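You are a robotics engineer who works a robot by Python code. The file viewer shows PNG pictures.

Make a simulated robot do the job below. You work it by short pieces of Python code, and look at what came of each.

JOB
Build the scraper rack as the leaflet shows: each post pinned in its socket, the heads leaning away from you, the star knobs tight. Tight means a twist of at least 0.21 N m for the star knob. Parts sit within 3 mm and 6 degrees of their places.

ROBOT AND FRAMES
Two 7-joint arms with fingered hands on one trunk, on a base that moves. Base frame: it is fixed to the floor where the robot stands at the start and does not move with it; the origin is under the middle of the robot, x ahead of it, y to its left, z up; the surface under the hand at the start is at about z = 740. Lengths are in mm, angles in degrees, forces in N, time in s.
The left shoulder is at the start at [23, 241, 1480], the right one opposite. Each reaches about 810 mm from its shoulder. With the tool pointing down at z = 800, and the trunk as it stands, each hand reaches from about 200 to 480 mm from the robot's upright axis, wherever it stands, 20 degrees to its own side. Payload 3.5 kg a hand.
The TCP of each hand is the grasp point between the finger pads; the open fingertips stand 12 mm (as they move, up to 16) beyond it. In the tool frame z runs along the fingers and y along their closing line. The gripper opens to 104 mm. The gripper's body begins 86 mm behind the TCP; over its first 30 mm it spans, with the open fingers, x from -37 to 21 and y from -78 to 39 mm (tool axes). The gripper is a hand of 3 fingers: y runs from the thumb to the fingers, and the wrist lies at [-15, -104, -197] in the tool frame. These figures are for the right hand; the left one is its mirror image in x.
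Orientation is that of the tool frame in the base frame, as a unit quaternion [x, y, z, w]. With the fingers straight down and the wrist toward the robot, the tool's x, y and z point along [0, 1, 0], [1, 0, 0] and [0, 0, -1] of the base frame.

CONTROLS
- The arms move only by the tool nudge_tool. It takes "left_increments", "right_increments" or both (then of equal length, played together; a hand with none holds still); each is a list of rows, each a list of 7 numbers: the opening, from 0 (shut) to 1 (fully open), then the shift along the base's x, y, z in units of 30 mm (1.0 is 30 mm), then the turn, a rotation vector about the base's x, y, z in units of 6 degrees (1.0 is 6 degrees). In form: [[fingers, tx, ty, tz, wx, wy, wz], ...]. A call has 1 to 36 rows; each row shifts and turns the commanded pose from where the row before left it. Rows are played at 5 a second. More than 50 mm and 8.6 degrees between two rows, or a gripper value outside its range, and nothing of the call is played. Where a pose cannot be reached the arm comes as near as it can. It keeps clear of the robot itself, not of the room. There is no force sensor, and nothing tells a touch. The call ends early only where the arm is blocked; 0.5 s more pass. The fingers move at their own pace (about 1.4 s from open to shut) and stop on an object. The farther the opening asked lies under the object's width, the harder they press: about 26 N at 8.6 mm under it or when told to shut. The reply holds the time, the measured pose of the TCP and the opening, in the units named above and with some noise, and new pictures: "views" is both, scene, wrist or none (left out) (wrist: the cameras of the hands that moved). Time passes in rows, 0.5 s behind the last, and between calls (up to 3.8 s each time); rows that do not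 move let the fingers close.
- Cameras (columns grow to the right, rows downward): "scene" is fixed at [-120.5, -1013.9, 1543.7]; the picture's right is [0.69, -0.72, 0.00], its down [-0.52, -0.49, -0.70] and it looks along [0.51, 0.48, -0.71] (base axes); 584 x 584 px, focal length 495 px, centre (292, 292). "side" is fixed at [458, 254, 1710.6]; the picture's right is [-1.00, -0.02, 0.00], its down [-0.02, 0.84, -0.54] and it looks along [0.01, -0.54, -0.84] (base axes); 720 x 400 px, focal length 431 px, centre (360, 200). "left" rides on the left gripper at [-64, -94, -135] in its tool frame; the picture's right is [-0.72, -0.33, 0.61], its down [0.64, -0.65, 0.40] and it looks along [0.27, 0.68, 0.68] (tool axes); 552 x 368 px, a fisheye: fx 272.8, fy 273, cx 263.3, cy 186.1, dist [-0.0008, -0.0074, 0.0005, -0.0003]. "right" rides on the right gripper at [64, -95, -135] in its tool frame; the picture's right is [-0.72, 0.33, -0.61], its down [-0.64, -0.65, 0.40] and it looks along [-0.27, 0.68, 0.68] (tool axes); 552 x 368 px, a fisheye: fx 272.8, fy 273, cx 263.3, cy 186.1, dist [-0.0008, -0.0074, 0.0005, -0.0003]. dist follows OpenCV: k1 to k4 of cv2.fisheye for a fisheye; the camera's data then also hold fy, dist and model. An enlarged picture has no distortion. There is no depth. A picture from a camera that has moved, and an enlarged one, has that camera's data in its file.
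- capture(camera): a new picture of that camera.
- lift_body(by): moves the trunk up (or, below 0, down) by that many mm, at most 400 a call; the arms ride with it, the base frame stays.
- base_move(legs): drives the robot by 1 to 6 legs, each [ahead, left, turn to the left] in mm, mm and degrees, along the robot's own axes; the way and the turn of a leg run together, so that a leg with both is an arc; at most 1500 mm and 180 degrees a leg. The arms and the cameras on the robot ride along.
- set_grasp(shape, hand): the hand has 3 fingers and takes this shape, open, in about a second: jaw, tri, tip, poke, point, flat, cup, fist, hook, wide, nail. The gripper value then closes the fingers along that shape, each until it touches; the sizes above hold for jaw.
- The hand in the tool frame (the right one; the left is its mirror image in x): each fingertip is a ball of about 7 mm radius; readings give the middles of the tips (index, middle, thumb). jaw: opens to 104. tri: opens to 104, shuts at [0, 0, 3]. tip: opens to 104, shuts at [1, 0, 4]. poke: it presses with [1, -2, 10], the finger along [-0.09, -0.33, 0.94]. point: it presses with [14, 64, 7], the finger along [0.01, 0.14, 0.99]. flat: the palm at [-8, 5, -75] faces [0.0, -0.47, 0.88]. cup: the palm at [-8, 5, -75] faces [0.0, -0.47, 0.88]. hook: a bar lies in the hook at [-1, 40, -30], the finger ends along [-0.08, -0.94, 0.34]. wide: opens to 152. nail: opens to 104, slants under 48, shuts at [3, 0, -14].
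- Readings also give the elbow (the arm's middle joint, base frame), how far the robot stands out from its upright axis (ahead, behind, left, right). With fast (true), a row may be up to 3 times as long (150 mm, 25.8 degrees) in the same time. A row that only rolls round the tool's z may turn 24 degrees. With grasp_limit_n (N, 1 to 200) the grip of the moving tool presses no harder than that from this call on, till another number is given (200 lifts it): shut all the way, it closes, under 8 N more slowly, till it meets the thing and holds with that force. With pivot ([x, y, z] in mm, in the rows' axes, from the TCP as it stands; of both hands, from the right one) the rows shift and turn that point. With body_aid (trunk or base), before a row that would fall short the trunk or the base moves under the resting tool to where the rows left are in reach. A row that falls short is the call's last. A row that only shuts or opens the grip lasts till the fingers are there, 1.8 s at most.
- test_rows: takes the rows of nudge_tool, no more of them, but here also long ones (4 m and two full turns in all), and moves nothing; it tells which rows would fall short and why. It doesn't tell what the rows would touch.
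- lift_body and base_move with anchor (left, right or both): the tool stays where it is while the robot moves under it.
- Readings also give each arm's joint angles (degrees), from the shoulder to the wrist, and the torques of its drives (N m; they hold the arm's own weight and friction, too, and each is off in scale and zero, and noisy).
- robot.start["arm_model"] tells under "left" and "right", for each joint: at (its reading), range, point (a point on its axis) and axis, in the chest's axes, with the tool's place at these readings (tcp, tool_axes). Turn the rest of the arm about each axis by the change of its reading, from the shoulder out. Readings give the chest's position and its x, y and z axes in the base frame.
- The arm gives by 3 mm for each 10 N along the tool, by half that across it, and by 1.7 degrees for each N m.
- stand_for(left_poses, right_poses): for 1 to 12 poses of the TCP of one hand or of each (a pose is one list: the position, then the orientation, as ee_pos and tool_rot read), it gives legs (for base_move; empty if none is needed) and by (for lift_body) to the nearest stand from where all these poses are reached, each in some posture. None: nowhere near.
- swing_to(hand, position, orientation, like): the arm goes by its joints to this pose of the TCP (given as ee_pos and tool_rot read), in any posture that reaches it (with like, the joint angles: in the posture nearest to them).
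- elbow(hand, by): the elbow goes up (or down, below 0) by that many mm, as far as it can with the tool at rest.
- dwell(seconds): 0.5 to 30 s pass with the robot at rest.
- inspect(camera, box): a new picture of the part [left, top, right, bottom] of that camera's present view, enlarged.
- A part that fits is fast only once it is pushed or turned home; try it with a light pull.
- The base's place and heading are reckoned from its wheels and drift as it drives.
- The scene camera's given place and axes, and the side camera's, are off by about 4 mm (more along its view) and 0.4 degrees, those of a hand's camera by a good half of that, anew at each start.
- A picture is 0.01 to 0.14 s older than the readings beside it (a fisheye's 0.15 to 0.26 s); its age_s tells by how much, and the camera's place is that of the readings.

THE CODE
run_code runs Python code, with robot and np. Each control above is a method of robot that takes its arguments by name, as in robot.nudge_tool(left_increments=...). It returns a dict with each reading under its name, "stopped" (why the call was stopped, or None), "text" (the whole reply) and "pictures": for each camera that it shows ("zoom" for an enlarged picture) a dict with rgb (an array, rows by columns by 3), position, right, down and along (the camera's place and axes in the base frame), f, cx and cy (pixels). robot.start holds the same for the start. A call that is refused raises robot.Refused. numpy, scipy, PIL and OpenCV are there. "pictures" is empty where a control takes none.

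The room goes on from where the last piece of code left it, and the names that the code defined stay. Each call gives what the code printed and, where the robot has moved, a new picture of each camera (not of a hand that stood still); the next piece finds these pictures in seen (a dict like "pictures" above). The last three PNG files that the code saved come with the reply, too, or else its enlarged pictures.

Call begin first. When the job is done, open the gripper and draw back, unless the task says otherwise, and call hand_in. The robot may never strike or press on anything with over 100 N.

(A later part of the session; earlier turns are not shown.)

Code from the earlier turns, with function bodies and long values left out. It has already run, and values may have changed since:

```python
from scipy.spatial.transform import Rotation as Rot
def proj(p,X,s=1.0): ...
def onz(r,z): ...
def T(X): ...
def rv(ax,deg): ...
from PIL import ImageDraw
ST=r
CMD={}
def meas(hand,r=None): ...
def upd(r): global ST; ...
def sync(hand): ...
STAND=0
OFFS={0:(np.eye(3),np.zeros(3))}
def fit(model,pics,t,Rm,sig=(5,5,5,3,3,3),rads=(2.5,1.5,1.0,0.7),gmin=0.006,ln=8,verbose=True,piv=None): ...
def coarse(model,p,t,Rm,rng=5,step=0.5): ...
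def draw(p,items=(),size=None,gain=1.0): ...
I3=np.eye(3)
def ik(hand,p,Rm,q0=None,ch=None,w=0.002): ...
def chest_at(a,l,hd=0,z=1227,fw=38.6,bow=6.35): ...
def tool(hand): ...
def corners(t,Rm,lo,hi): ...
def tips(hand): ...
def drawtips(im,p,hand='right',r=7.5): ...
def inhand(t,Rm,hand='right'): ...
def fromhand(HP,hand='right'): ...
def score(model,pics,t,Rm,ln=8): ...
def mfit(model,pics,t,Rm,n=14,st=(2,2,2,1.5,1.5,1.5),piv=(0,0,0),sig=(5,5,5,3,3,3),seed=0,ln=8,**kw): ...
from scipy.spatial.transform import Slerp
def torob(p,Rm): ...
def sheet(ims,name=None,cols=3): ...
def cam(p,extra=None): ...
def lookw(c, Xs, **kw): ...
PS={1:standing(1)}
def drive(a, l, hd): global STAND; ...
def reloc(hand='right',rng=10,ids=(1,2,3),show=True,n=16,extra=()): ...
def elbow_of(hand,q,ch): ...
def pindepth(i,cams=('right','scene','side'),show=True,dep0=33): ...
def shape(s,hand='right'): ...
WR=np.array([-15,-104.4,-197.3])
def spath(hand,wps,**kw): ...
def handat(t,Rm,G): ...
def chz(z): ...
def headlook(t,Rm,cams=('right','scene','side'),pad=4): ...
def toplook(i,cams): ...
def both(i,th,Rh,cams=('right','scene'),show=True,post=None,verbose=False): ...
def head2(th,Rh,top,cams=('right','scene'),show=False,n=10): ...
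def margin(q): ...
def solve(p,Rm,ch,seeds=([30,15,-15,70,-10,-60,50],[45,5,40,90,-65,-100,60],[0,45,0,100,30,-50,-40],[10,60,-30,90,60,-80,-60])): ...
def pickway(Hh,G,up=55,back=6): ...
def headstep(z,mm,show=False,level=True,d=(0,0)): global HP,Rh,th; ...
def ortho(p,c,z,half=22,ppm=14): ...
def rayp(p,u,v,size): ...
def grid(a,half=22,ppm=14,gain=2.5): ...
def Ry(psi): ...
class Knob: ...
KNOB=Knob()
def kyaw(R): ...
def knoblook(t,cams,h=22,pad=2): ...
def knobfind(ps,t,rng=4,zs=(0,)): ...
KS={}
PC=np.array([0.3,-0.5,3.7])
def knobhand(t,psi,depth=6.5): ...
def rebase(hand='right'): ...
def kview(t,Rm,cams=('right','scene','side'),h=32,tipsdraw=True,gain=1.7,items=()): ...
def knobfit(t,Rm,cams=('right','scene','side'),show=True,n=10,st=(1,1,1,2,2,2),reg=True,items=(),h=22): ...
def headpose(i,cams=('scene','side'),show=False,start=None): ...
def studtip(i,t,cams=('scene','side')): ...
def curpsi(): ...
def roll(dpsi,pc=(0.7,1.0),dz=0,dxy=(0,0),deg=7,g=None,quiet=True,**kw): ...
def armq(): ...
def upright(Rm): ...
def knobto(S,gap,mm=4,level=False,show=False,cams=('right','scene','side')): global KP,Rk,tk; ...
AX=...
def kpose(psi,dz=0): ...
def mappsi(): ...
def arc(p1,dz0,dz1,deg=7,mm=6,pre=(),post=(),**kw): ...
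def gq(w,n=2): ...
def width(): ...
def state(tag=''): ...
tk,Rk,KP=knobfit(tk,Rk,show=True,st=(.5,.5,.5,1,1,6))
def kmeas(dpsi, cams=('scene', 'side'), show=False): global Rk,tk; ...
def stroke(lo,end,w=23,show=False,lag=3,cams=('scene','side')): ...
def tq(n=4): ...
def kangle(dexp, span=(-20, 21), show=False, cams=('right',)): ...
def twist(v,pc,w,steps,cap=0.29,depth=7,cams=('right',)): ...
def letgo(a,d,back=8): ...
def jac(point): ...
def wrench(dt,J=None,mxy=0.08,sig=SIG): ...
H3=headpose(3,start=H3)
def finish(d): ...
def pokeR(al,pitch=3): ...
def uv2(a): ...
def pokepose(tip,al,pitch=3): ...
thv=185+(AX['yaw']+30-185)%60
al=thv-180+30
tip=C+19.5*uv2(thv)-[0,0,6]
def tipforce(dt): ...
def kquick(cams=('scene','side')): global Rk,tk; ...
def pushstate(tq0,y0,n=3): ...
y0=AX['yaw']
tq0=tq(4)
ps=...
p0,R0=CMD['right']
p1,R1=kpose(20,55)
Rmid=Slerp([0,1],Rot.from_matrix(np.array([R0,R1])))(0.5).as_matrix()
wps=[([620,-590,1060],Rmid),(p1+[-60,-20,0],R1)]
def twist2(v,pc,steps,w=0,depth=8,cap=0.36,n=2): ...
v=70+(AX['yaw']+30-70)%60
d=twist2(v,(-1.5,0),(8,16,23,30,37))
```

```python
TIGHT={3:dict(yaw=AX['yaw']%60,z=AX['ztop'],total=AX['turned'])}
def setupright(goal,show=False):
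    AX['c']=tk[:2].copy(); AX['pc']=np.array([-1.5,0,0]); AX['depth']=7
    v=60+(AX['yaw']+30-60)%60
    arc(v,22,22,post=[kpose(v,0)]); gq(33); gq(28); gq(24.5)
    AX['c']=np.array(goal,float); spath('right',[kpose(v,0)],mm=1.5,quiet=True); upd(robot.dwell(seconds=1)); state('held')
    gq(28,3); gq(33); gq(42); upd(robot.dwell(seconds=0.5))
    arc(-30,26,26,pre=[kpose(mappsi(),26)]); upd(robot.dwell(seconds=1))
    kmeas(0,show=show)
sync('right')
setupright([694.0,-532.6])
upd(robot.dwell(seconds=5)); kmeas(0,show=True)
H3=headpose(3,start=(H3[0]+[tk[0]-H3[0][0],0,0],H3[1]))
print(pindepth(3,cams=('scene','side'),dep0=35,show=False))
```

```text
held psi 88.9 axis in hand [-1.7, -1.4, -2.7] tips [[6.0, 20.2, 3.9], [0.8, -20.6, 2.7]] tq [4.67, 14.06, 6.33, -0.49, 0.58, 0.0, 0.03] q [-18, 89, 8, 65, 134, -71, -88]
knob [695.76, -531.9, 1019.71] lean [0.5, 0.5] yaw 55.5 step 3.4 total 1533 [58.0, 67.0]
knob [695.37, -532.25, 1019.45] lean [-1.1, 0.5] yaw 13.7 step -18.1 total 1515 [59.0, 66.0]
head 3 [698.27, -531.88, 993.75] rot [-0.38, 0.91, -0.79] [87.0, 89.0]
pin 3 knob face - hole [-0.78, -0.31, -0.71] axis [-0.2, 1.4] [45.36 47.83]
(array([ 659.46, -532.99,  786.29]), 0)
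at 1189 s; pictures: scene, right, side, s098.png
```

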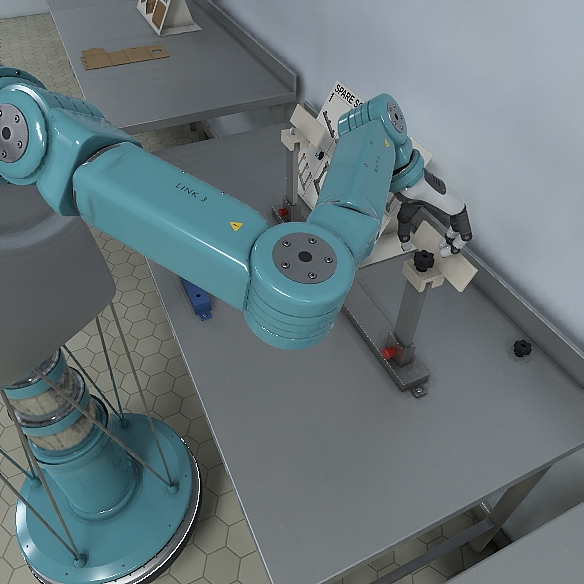

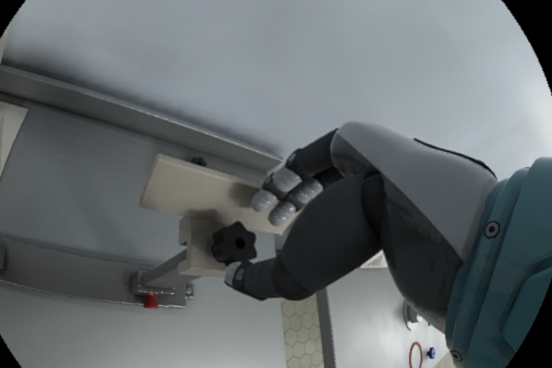

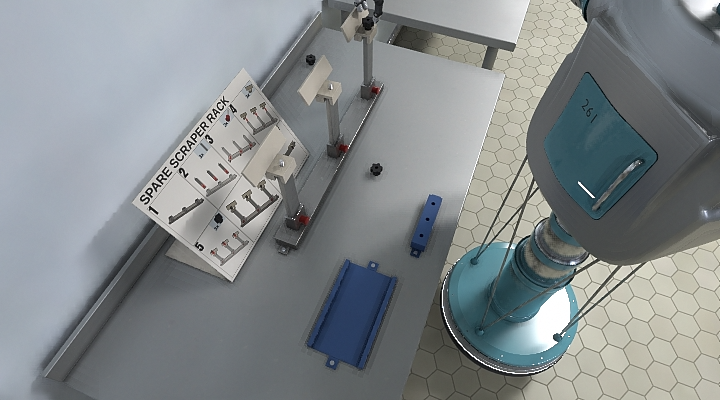

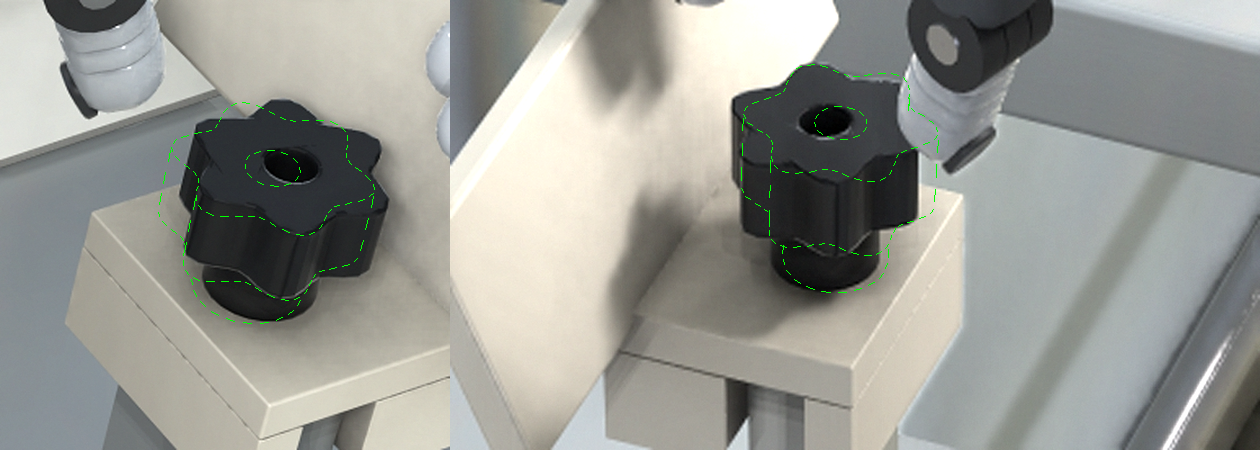

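```python
def kfind(c,z,yaw,cams=('scene','side'),show=False):
    ps=knoblook(np.array([*c,z]),cams,h=27); best=None
    for a in (-4,-2,0,2,4):
        for b in (-2,0,2):
            t_,R_=fit(KNOB,ps,np.array([c[0]+a,c[1]+b,z]),rv([0,0,1],yaw),sig=(2,2,1,.7,.7,6),rads=(2,1.2),piv=(0,0,-7),verbose=False); s=score(KNOB,ps,t_,R_).sum()
            if best is None or s>best[0]: best=(s,t_,R_)
    t_,R_=fit(KNOB,ps,best[1],best[2],sig=(2,2,1,.7,.7,6),rads=(1,.7),piv=(0,0,-7),verbose=False)
    print('knob',np.round(t_,2).tolist(),'lean',np.round(np.degrees(R_[:2,2]),1).tolist(),'yaw %.1f'%(kyaw(R_)%60),np.round(score(KNOB,ps,t_,R_)).tolist())
    if show: sheet([draw(p,[(KNOB,t_,R_)],size=450 if p['cam']!='side' else 810,gain=1.7) for p in ps],cols=3)
    return t_,R_
tk,Rk=kfind([697,-532.2],1019,58.9); AX['yaw']=kyaw(Rk); AX['ztop']=tk[2]; AX['turned']=1530
def setupright(goal,pull=6.0):
    global tk,Rk
    upd(robot.elbow(hand='right',by=-40)); sync('right')
    AX['c']=tk[:2].copy(); AX['pc']=np.array([-1.5,0,0]); AX['depth']=7
    v=60+(AX['yaw']+30-60)%60
    arc(v,22,22,post=[kpose(v,0)]); t0_=tq(2); gq(33); gq(28); gq(24.5)
    AX['c']=np.array(goal,float)-[pull,0]; spath('right',[kpose(v,0)],mm=1.5,quiet=True); wrench(tq(2)-t0_); state('pulled')
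    AX['c']=np.array(goal,float)-[0.7,0]; spath('right',[kpose(v,0)],mm=1.0,quiet=True); wrench(tq(2)-t0_); state('held')
    gq(28,3); gq(33); gq(42); upd(robot.dwell(seconds=0.5))
    arc(-30,28,28,pre=[kpose(mappsi(),28)]); upd(robot.dwell(seconds=1))
    tk,Rk=kfind(np.array(goal)+[1,0],AX['ztop'],AX['yaw'],show=True)
setupright([694.4,-532.6])
```

```text
knob [698.56, -532.31, 1018.94] lean [0.2, -0.2] yaw 59.1 [104.0, 101.0]
F [-0.33  0.71 -0.22] M [ 0.01 -0.  ] clockwise twist -0.014 +- 0.048 res [-0.49 -0.79  0.98  0.04 -0.05 -0.04 -0.01]
pulled psi 89.1 axis in hand [-2.2, -0.9, -2.4] tips [[4.9, 19.0, 3.3], [-0.1, -19.8, 3.5]] tq [4.19, 15.19, 6.56, 1.3, 0.75, 0.0, 0.04] q [-9, 77, 18, 68, 112, -82, -79]
F [-0.15  0.53 -0.63] M [ 0.01 -0.  ] clockwise twist -0.019 +- 0.048 res [-0.28 -0.7   0.83  0.02 -0.08 -0.05 -0.01]
held psi 89.1 axis in hand [-3.6, -0.9, -1.4] tips [[6.1, 19.7, 3.4], [-0.1, -20.7, 3.6]] tq [4.44, 14.78, 6.45, 1.19, 0.66, 0.03, 0.01] q [-5, 78, 14, 66, 113, -82, -80]
knob [695.36, -531.99, 1018.91] lean [-0.5, -0.1] yaw 59.1 [105.0, 99.0]
at 1215 s; pictures: scene, side, s099.png
```

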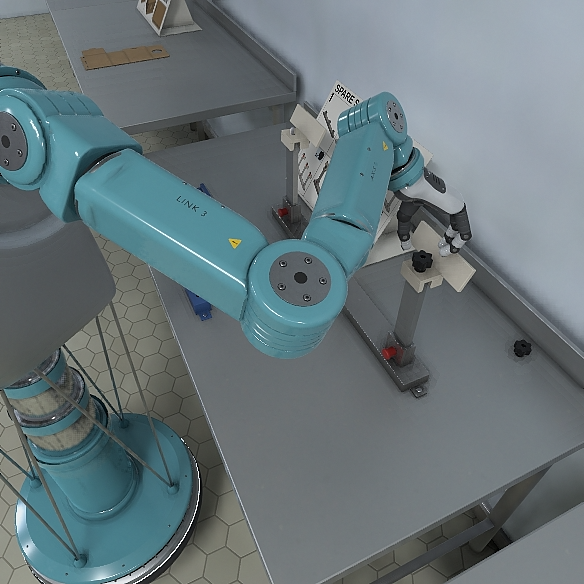

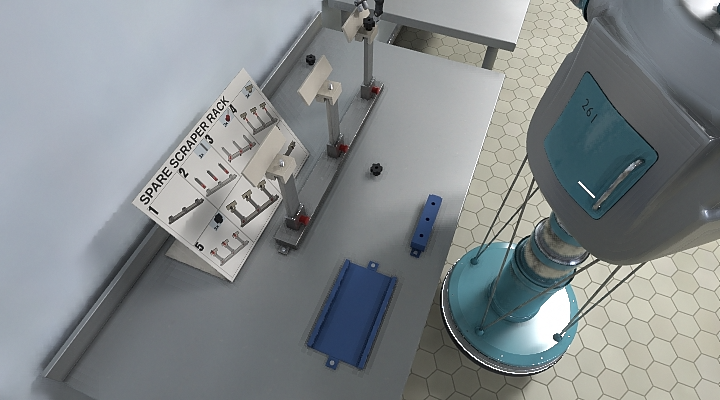

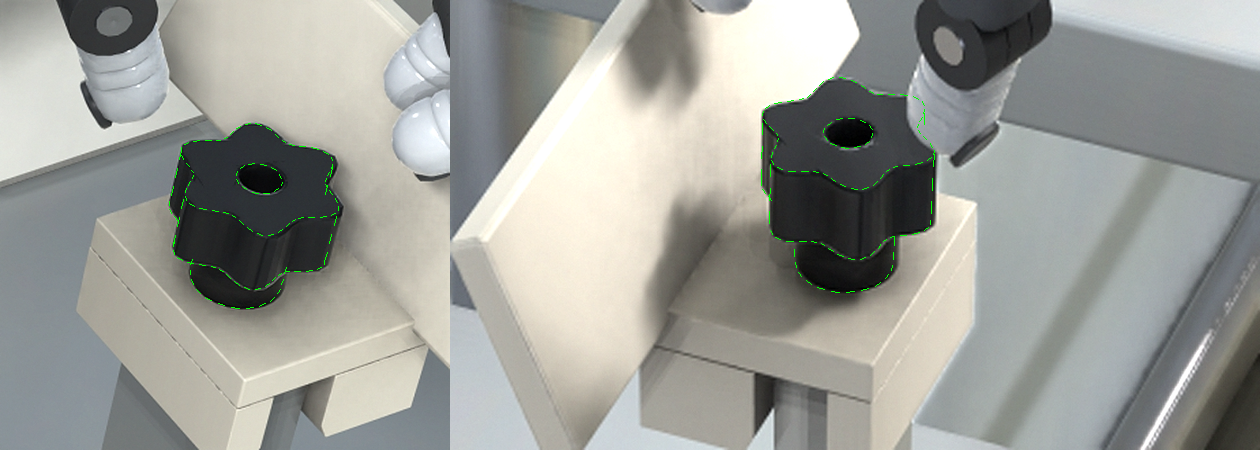

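```python
spath('right',[(CMD['right'][0]+[0,0,25],None),(CMD['right'][0]+[-90,-40,25],Ry(0))],mm=12,quiet=True); armq()
tC,RC=KS['C']
def knobhand2(t,psi,tilt=0,depth=6.5):
    R_=Ry(psi)@rv([1,0,0],tilt); return np.array(t)-[0,0,depth]-R_@PC,R_
for tilt in (0,-7):
    p_,R_=knobhand2(tC,17.6,tilt); print(tilt,'wrist',p_+R_@WR)
    for a,l,hd,z in ((60,-600,55,1100),(60,-600,55,1160),(70,-600,60,1130),(70,-580,45,1100),(70,-620,65,1160),(80,-600,55,1130)):
        ch=chest_at(a,l,hd,**chz(z)); q,e=ik('right',p_,R_,q0=[40,50,0,50,40,-60,0],ch=ch)
        print((a,l,hd,z),np.round(q),round(e,1),elbow_of('right',q,ch))
print(ST['trunk travel left (down, up)'],T(np.array(ST['left_ee_pos'])),T(np.array(ST['left_elbow'])))
```

```text
psi 0 q [-34.0, 46.0, 65.0, 128.0, 51.0, -90.0, 28.0] elbow [ 288.76 -707.52 1123.3 ] tcp [ 603.35 -579.51 1068.6 ]
0 wrist [ 838.36 -663.29  958.63]
(60, -600, 55, 1100) [ 30.  70. -14.  56.  64. -47.  13.] 0.0 [ 581.18 -765.55 1000.17]
(60, -600, 55, 1160) [ 42.  54.  -7.  34.  51. -44.  -3.] 0.0 [ 570.37 -714.6  1020.87]
(70, -600, 60, 1130) [ 11.  66.   8.  55.  60. -46.  10.] 0.0 [ 578.36 -754.82 1007.  ]
(70, -580, 45, 1100) [ 55.  62. -37.  54.  60. -49.  14.] 0.0 [ 582.72 -771.58  993.93]
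(70, -620, 65, 1160) [ 10.  60.  19.  48.  53. -45.   4.] 0.0 [ 573.34 -735.8  1011.74]
(80, -600, 55, 1130) [ 25.  68. -14.  58.  61. -44.  18.] 0.0 [ 588.87 -775.74 1017.22]
-7 wrist [ 815.75 -670.46  944.47]
(60, -600, 55, 1100) [ 14.  70.  -2.  64.  57. -39.  21.] 0.0 [ 567.12 -789.25  993.41]
(60, -600, 55, 1160) [ 28.  55.  -1.  47.  49. -38.   5.] 0.0 [ 552.8  -746.73 1002.4 ]
(70, -600, 60, 1130) [  6.  55.  27.  63.  45. -46.   7.] 0.0 [ 550.55 -758.03  962.39]
(70, -580, 45, 1100) [ 44.  64. -29.  63.  53. -42.  22.] 0.0 [ 568.93 -796.11  984.66]
(70, -620, 65, 1160) [  7.  49.  36.  57.  40. -45.  -0.] 0.0 [ 544.99 -735.97  971.1 ]
(80, -600, 55, 1130) [ 15.  74. -17.  66.  56. -31.  33.] 0.0 [ 584.61 -799.23 1035.64]
[-381.0, 373.0] [-122.33  136.47  885.3 ] [-338.11 -148.83 1174.8 ]
at 1218 s; pictures: scene, right, side
```

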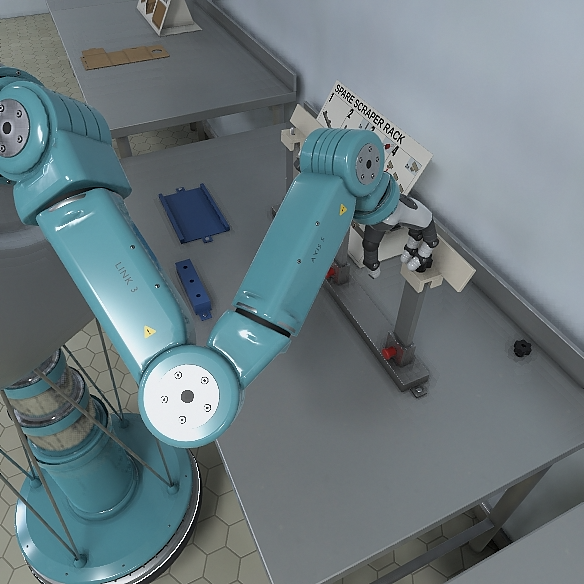

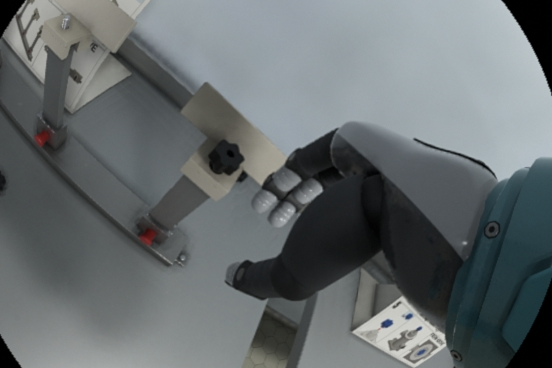

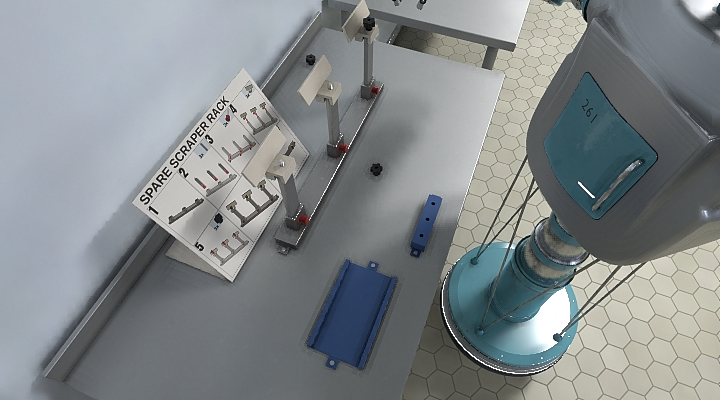

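```python
wps=[([570,-610,1000],Ry(0)),([550,-640,910],Ry(-2))]
if spath('right',wps,test=True):
    spath('right',wps,mm=16,quiet=True); shape('tip'); gq(42,3)
    drive(57,-450,48); sync('right'); drive(65,-600,58); sync('right'); sync('left')
    _=reloc(rng=14,ids=(2,3),show=True)
    print(tool('right')[0],mappsi())
```

```text
6 every row is in reach
right p=[ 548.72 -639.37  909.4 ] w=89.8 q=[-40, 21, 56, 120, 40, -64, 10] tq=[-2.83, 6.63, 5.38, 3.64, 0.05, 0.55, 0.01] zc=1286.5 | err=[-1.28  0.63 -0.6 ] rot=[-0.28, 0.2, -0.01]
[[1.0, 58.1, 1.8], [-9.0, -1.5, -45.4], [0.2, -58.9, 0.9]]
base [  54.86 -449.69    0.  ] 47.9 None [240.0, 278.0, 505.0, 628.0]
right p=[ 611.14 -706.84  910.1 ] w=41.6 q=[-40, 21, 56, 120, 41, -64, 10] tq=[-3.12, 6.11, 5.47, 3.56, 0.08, 0.58, -0.02] zc=1285.5 | err=[ 0.91 -2.09  0.1 ] rot=[-0.1, 0.06, -0.02]
base [  61.65 -599.11    0.  ] 58.2 None [240.0, 277.0, 506.0, 627.0]
right p=[ 657.68 -754.87  910.5 ] w=41.6 q=[-40, 21, 56, 120, 41, -64, 10] tq=[-3.3, 6.17, 5.44, 3.54, 0.07, 0.61, -0.01] zc=1286.1 | err=[ 2.73 -2.22  0.4 ] rot=[0.0, 0.01, -0.22]
seen shift [-0.47 -4.24  1.88] yaw -0.52 [64.66]
[ 660.69 -742.09  909.33] 18.949888408304982
at 1228 s; pictures: scene, right, left, side, s100.png
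```

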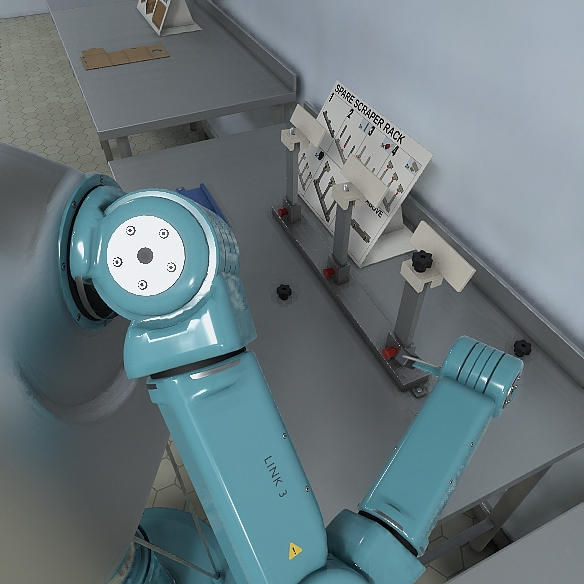

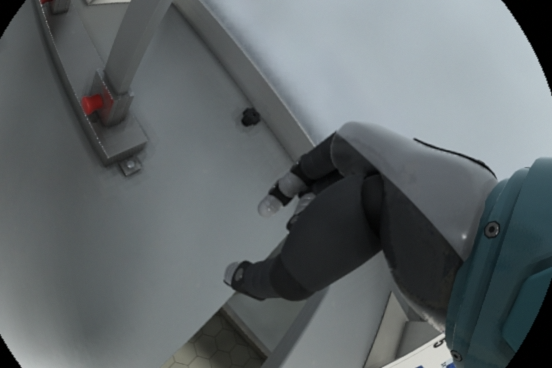

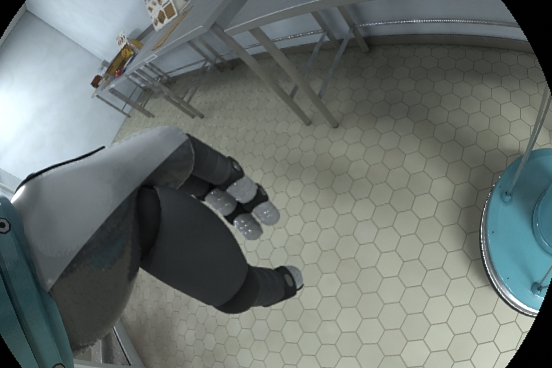

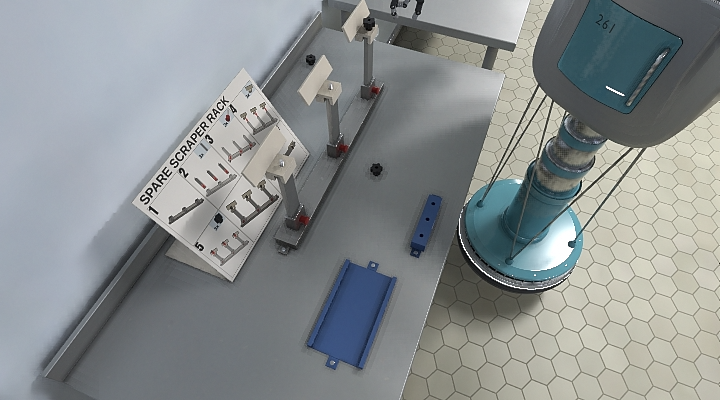

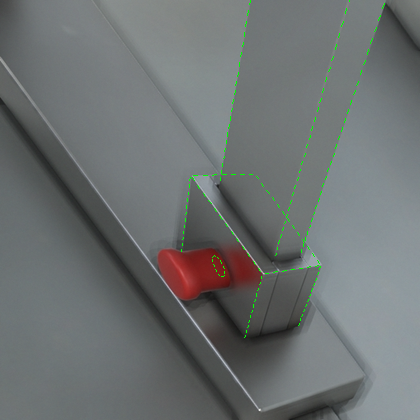

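```python
p_,R_=torob([790,-750,990],Ry(17.6))
if spath('right',[(p_,R_)],test=True):
    spath('right',[(p_,R_)],mm=16,quiet=True); armq()
    r=upd(robot.lift_body(by=-155)); print(r['stopped'],r['chest position'],r['stands out']); sync('right'); sync('left'); armq(); print(T(np.array(ST['left_ee_pos'])))
    pg,Rg_=torob(*knobhand2(tC,kyaw(RC)-30))
    spath('right',[([900,-720,830],Rg_),(pg+[0,0,50],Rg_),(pg,Rg_)],test=True)
```

```text
4 every row is in reach
psi 17 q [-32.0, 46.0, 62.0, 97.0, 51.0, -71.0, 7.0] elbow [ 436.58 -903.28 1120.8 ] tcp [ 787.3  -765.51  992.  ]
None [-103.1, -544.0, 1132.6] [290.0, 255.0, 509.0, 743.0]
psi 17 q [-24.0, 39.0, 69.0, 100.0, 51.0, -76.0, 0.0] elbow [ 432.32 -867.46  945.7 ] tcp [ 785.43 -767.32  838.4 ]
[-238.87 -260.09  729.3 ]
9 every row is in reach
at 1234 s; pictures: scene, right, left, side
```

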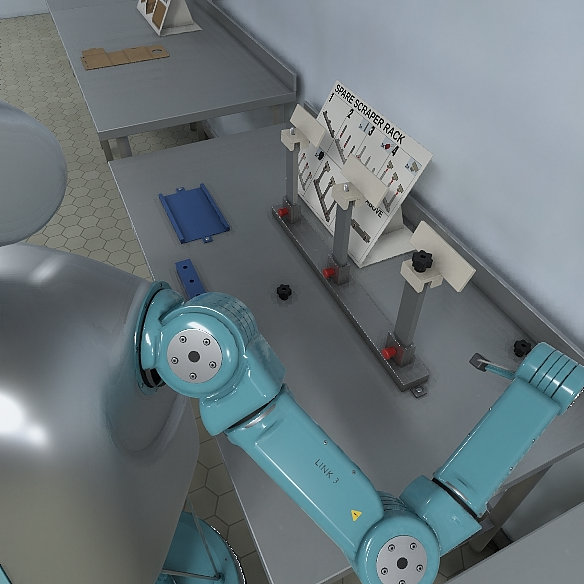

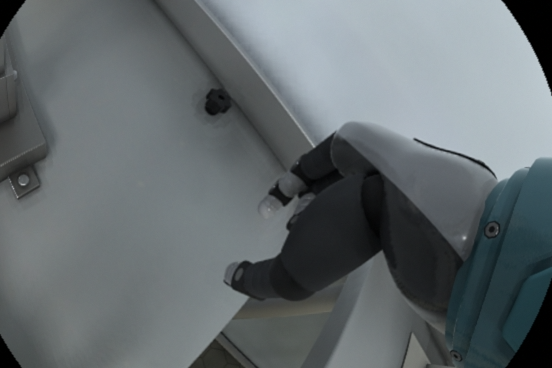

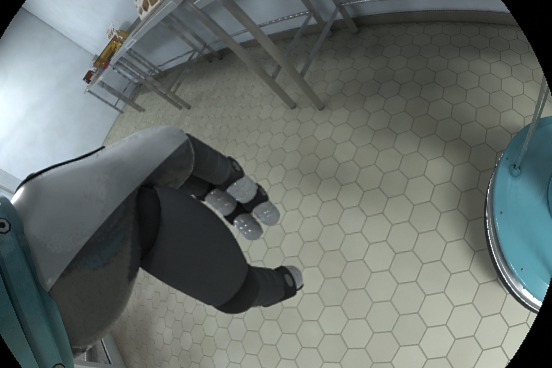

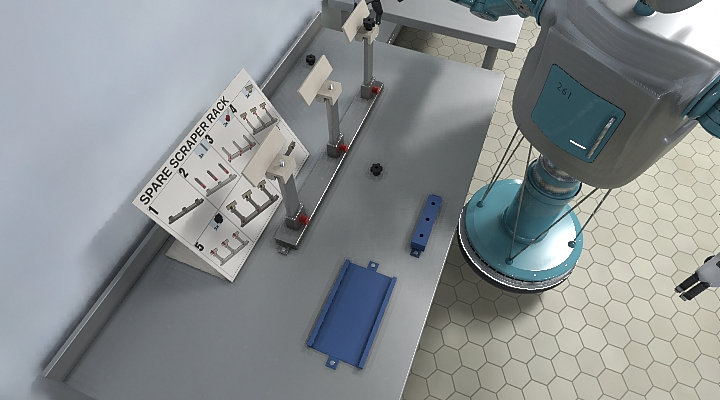

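```python
lip=[(np.array([a,-700,z]),np.array([a,-540,z]),[np.array([0,0,1.])]) for a,z in ((983,738),(983,800))]
ps=[lookw(c,corners(tC,I3,[-20,-70,-30],[70,70,60])) for c in ('right','scene','side')]
ims=[]
for p in ps:
    size=560 if p['cam']!='side' else 1000; im=draw(p,[(KNOB,tC,RC)],size=size,gain=1.5); dr=ImageDraw.Draw(im); s=size/p['rgb'].shape[1]
    for a,z,col in ((973,737.5,'red'),(983,737.5,'yellow'),(993,737.5,'cyan'),(983,778,'blue'),(983,798,'magenta'),(983,818,'white')):
        uv=proj(cam(p),np.array([[a,l,z] for l in np.arange(-690,-545,6.)]),s)
        for u in uv: dr.ellipse([u[0]-1,u[1]-1,u[0]+1,u[1]+1],fill=col)
    ims.append(im)
sheet(ims,cols=2)
```

```text
at 1234 s; pictures: s101.png
```

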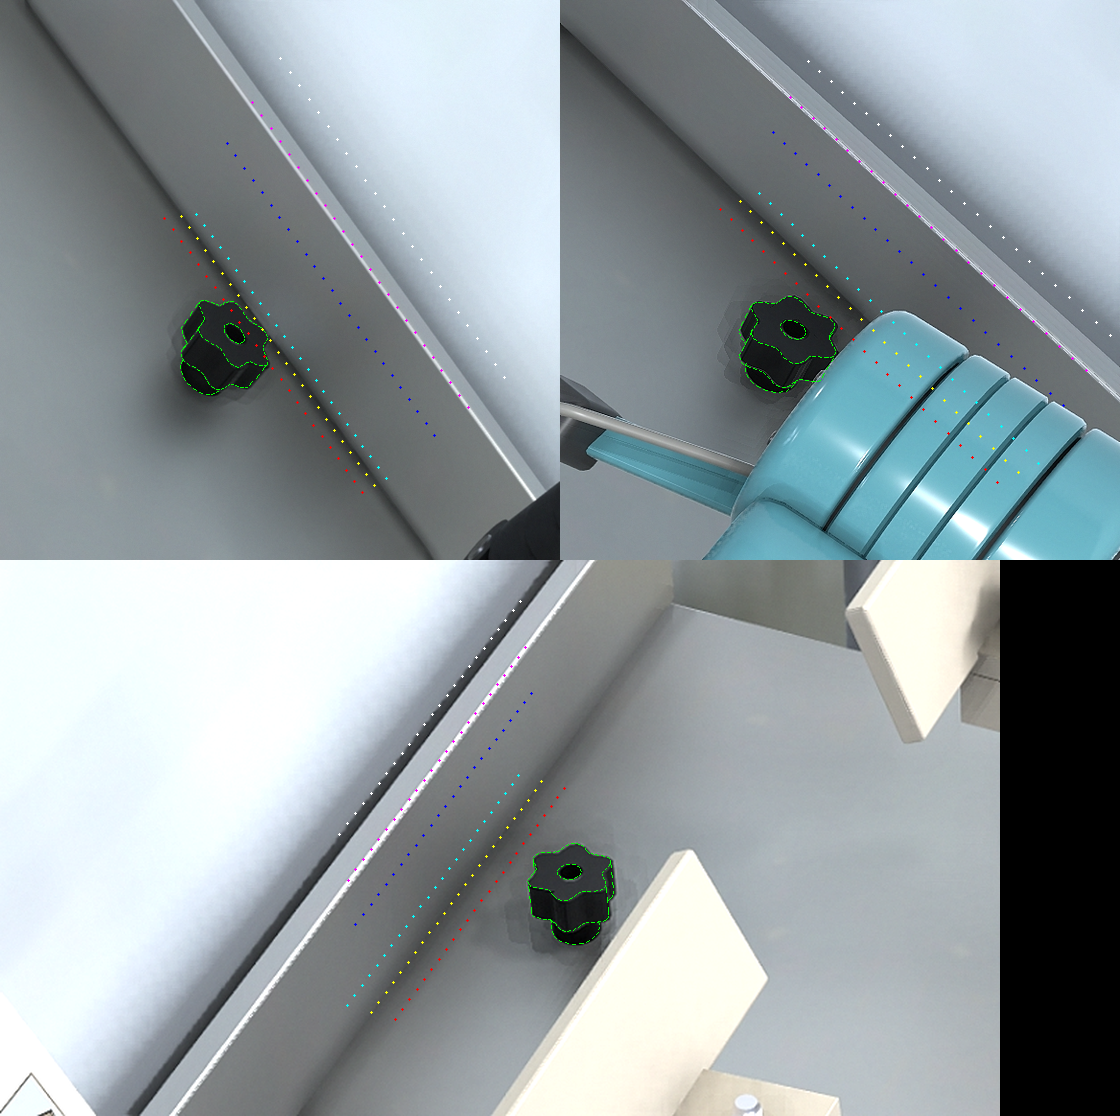

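```python
gq(36,2); psi=kyaw(RC)-30
pg,Rg_=torob(*knobhand2(tC,psi,-5,7))
spath('right',[([890,-720,830],Rg_),(pg+[-12,-3,50],Rg_),(pg+[-3,0,26],Rg_)],mm=10); upd(robot.dwell(seconds=0.5)); armq()
ps=knoblook(tC,('right',),h=26)
t1=coarse(KNOB,ps[0],tC,RC,rng=5)
t1,R1=mfit(KNOB,ps,t1,RC,n=8,st=(1,1,.1,0,0,2),sig=(4,4,.1,.05,.05,3))
c_=cam(ps[0])['position']; t1z=onz((c_,(t1-c_)/np.linalg.norm(t1-c_)),tC[2]); print(t1-tC,t1z-tC)
ps+=[lookw(c,corners(tC,I3,[-40,-40,-30],[55,40,70])) for c in ('scene','side')]
sheet([drawtips(draw(p,[(KNOB,*((t1,R1) if p['cam']=='right' else (tC,RC)))],size=450 if p['cam']!='side' else 810,gain=1.7),p,r=6.5) for p in ps],cols=3)
```

```text
right p=[ 930.34 -632.55  786.9 ] w=35.2 q=[14, 56, 26, 62, 43, -53, 5] tq=[4.24, 14.42, 5.43, 3.79, 0.14, 0.68, -0.01] zc=1132.5 | err=[ 1.64  1.52 -1.13] rot=[0.2, -0.22, -0.03]
psi 17 q [14.0, 56.0, 26.0, 62.0, 43.0, -53.0, 5.0] elbow [ 549.8  -763.53  966.1 ] tcp [ 930.21 -632.49  786.9 ]
fit t [934.44, -615.43, 765.66] rot [-0.01, -0.0, 47.98] shift [-0.05, 0.02, 0.05, 0.0, 0.01, -0.06] [('right', 68, 99, 0.15)]
[1.67 1.86 1.54] [2.98 1.55 0.  ]
at 1241 s; pictures: scene, right, side, s102.png
```

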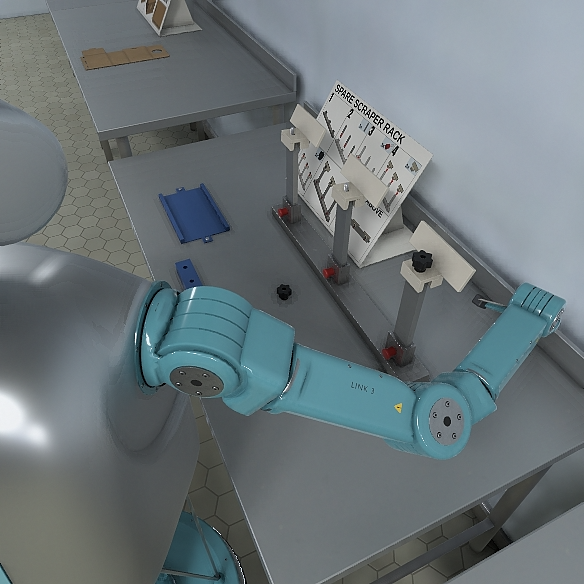

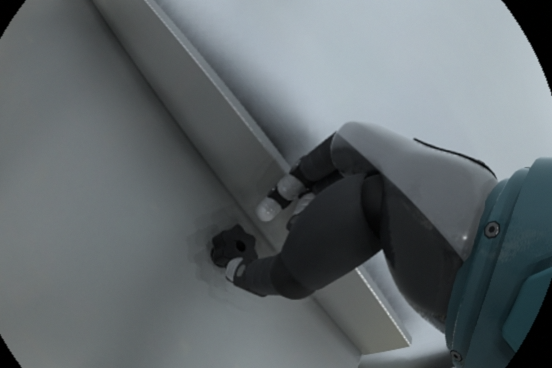

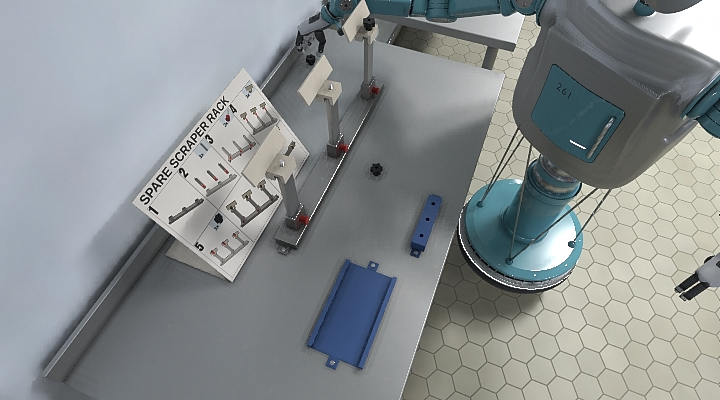

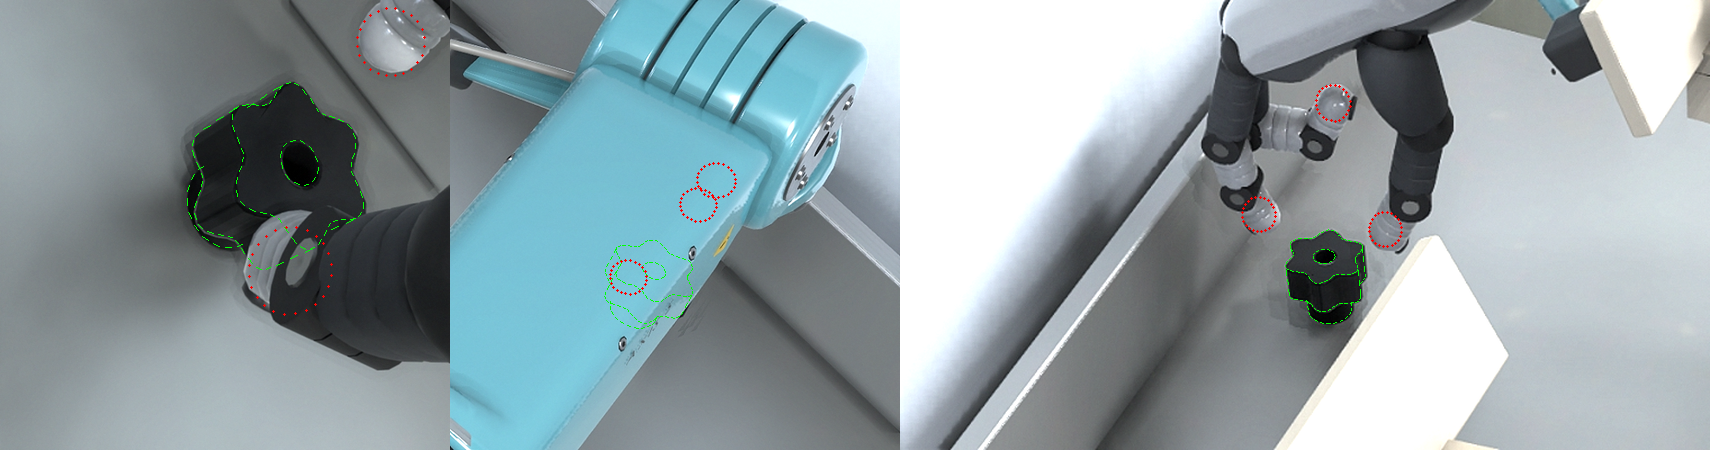

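```python
tk,Rk=t1,R1
pg,Rg_=torob(*knobhand2(tk,psi,-5,7))
off=CMD['right'][0]-meas('right')[0]
spath('right',[(pg+off+[0,0,15],Rg_)],mm=4,quiet=True); upd(robot.dwell(seconds=0.5)); print(meas('right')[0]-pg)
off=CMD['right'][0]-meas('right')[0]
spath('right',[(pg+off,Rg_)],mm=3); upd(robot.dwell(seconds=0.5))
ps=kview(tk,Rk,cams=('right','side'),h=40); print('tips in knob',np.round((tips('right')-tk)@Ry(psi),1).tolist())
```

```text
[-0.75  0.91 14.83]
right p=[ 933.75 -632.18  763.3 ] w=35.2 q=[16, 54, 23, 57, 44, -49, 3] tq=[5.1, 14.36, 4.69, 3.57, 0.12, 0.67, 0.02] zc=1132.5 | err=[ 1.09  2.54 -1.56] rot=[0.15, -0.32, -0.03]
tips in knob [[-0.4, 25.5, 5.1], [-8.2, -8.0, -43.1], [0.1, -25.2, 8.8]]
at 1245 s; pictures: scene, right, side, s103.png
```

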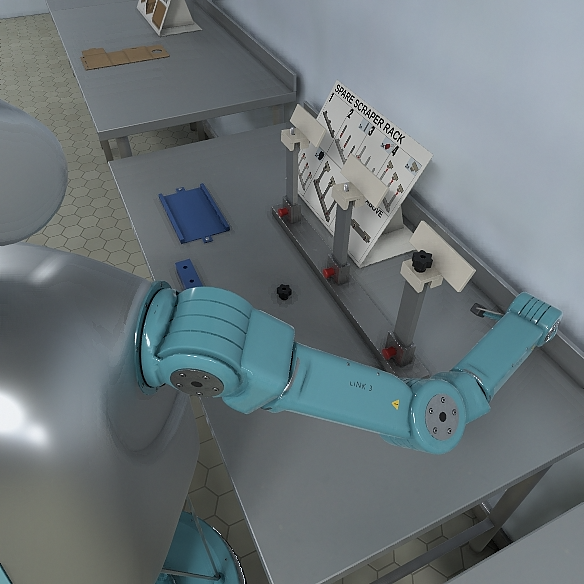

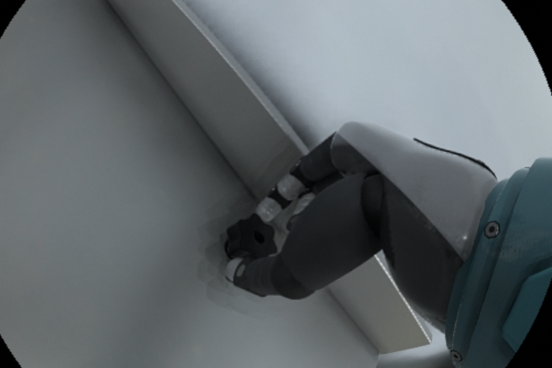

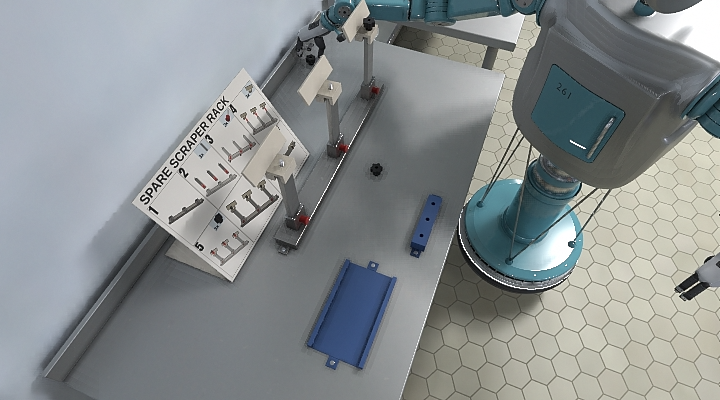

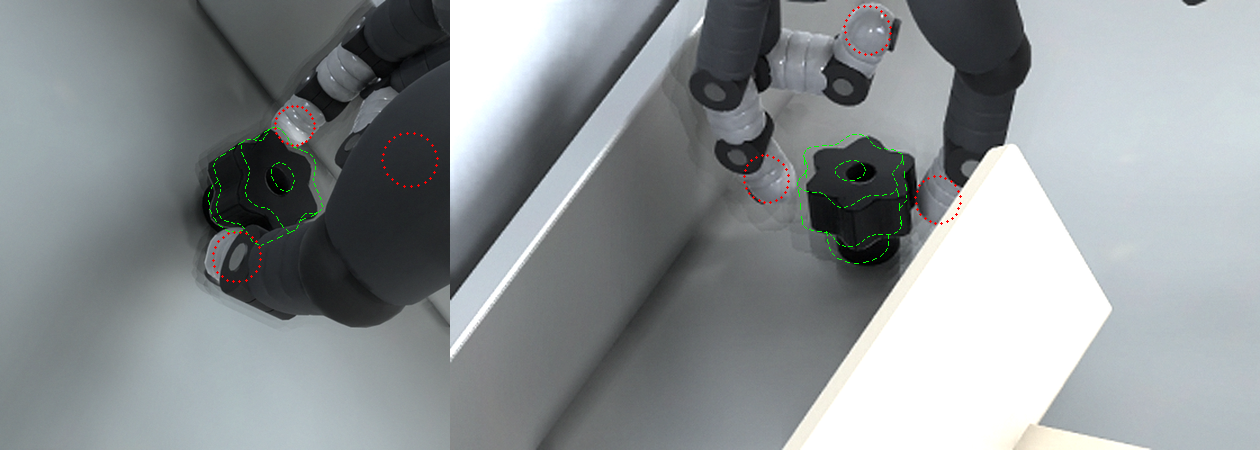

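```python
spath('right',[(CMD['right'][0]+[-0.6,0,-0.8],None)],mm=2,quiet=True)
for w in (30,25.5,21.5):
    gq(w,2); print(ST['right_gripper_width'],np.round(ST['right_fingertips'],1).tolist())
KP=inhand(tk,Rk)
spath('right',[(CMD['right'][0]+[0,0,6],None),(CMD['right'][0]+[-8,0,22],None)],mm=4); upd(robot.dwell(seconds=0.5))
tk,Rk,KP=knobfit(*fromhand(KP),cams=('right','side'),st=(1.5,1.5,1,2,2,2)); print(ST['right_gripper_width'],np.round(ST['right_fingertips'],1).tolist())
```

```text
30.9 [[0.1, 21.4, 4.7], [-9.8, -3.9, -48.2], [0.1, -23.4, 3.3]]
28.8 [[1.9, 19.6, 3.9], [-8.5, -4.4, -56.3], [0.4, -21.8, 3.1]]
28.7 [[0.6, 20.2, 4.1], [-9.4, -2.4, -58.1], [-0.1, -20.5, 1.7]]
right p=[ 926.3  -632.09  785.4 ] w=28.8 q=[12, 55, 27, 64, 43, -53, 6] tq=[4.42, 15.28, 5.24, 3.56, 0.12, 0.57, 0.01] zc=1132.5 | err=[ 2.25  2.63 -0.66] rot=[0.1, -0.17, -0.03]
knob top [924.49, -614.44, 788.63] foot [924.84, -614.14, 762.34] lean A,L [-0.8, -0.6] yaw 46.7 in hand [2.2, -2.1, -4.8] [-0.3, 4.3] [60.0, 105.0]
28.8 [[0.6, 20.2, 4.1], [-8.6, -2.8, -59.2], [-0.1, -20.5, 1.7]]
at 1251 s; pictures: scene, right, side, s104.png
```

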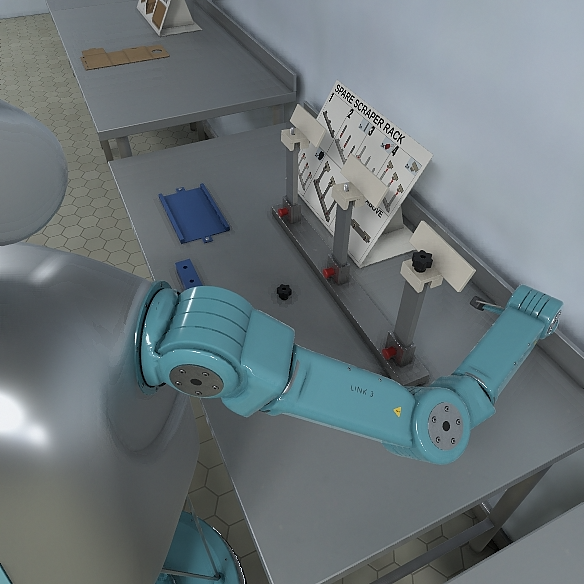

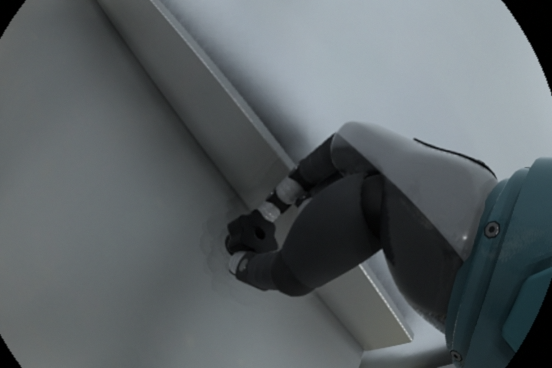

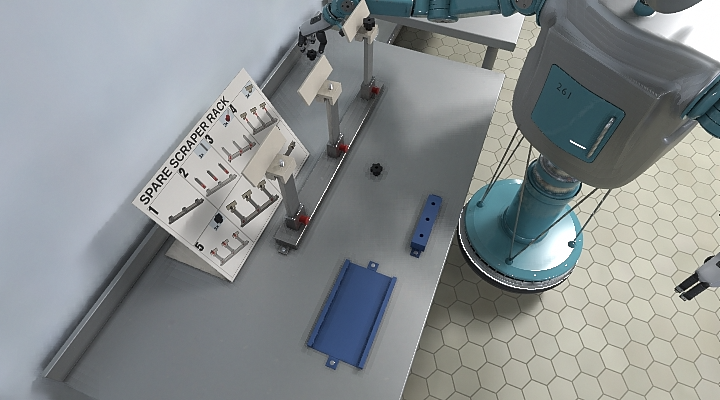

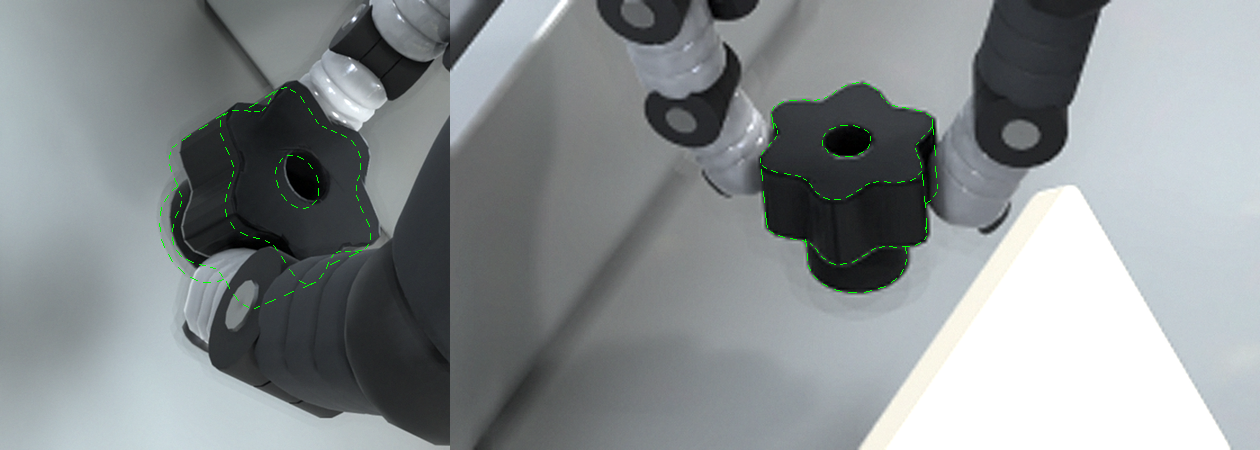

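```python
R0=CMD['right'][1]
wps=[(CMD['right'][0]+[-12,-5,30],None),([885,-725,835],None),([785,-765,850],None)]
if spath('right',wps,test=True):
    spath('right',wps,mm=12,quiet=True)
    r=upd(robot.lift_body(by=160)); print(r['stopped'],r['chest position']); sync('right'); sync('left'); armq()
    wps=[([680,-760,960],None),([590,-720,900],None)]
    if spath('right',wps,test=True):
        spath('right',wps,mm=14,quiet=True); armq(); print(ST['right_gripper_width'])
        drive(54,-65,33); sync('right'); sync('left'); print(ST['right_gripper_width'],tool('right')[0],mappsi())
```

```text
7 every row is in reach
None [-140.1, -570.2, 1289.3]
psi 17 q [-21.0, 38.0, 65.0, 102.0, 44.0, -76.0, 1.0] elbow [ 425.88 -874.6  1085.7 ] tcp [ 786.2  -762.72 1008.2 ]
6 every row is in reach
psi 17 q [-42.0, 4.0, 49.0, 133.0, 27.0, -58.0, 13.0] elbow [ 225.48 -884.51 1067.4 ] tcp [ 590.19 -720.53  900.2 ]
26.7
base [ 56.63 -56.53   0.  ] 32.2 None [240.0, 278.0, 506.0, 546.0]
right p=[ 482.62 -390.96  899.4 ] w=26.6 q=[-42, 4, 49, 133, 27, -58, 13] tq=[-3.11, 4.02, 4.13, 4.49, -0.04, 0.55, 0.05] zc=1290.3 | err=[ 4.11  5.85 -0.6 ] rot=[0.07, -0.07, 0.35]
26.6 [ 480.63 -380.62  898.23] -8.011598406657916
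at 1267 s; pictures: scene, right, left, side
```

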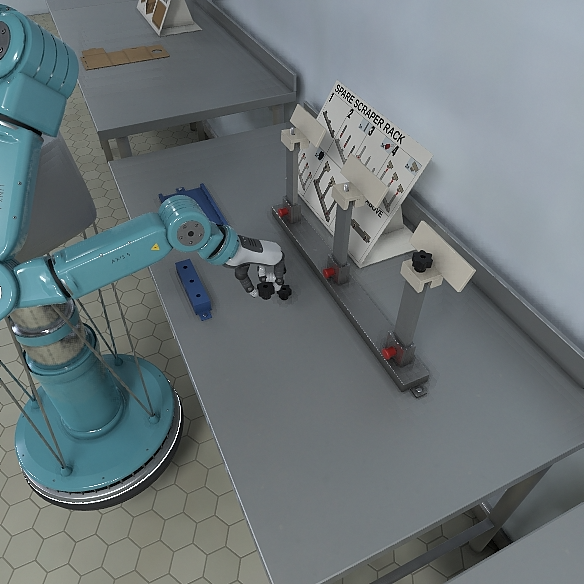

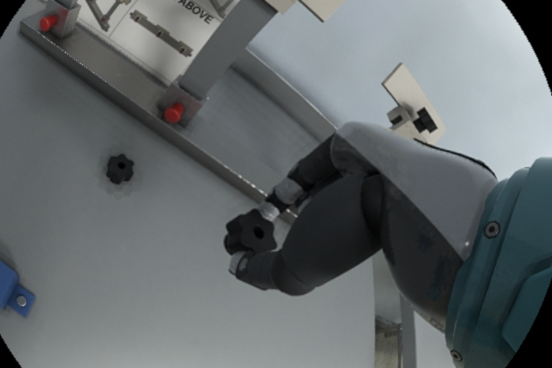

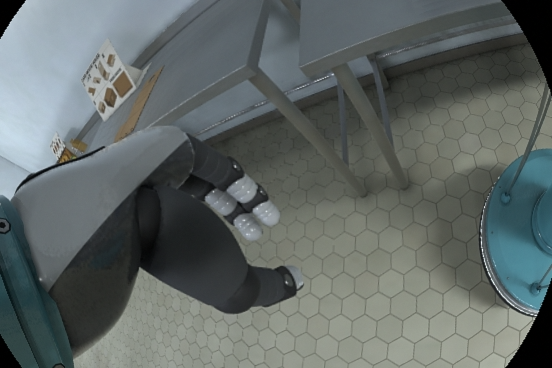

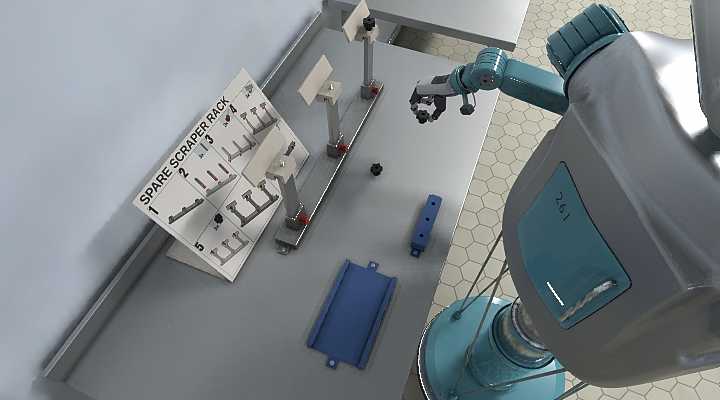

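```python
def reloc2(**kw):
    global PS
    keep=PS; PS={}
    try: return reloc(**kw)
    finally: PS=keep
_=reloc2(rng=16,ids=(1,2),show=True)
tk,Rk,KP=knobfit(*fromhand(KP),show=False,st=(2,2,1.5,2,2,2),n=14)
H2=headpose(2)
S2,ims=studtip(2,H2[0]+[-0.9,-0.5,15.5]); sheet(ims)
```

```text
seen shift [-1.74  4.74 -0.25] yaw 0.07 [32.12]
knob top [483.64, -380.0, 904.0] foot [483.94, -379.95, 877.7] lean A,L [-0.7, -0.1] yaw 22.0 in hand [5.3, 1.1, -5.6] [-0.1, 4.5] [88.0, 98.0, 103.0]
head 2 [695.56, -286.96, 994.21] rot [0.12, 4.25, 0.08] [94.0, 107.0]
stud tip [694.62, -287.58, 1009.58] [19.0, 18.0]
at 1267 s; pictures: s105.png, s106.png
```

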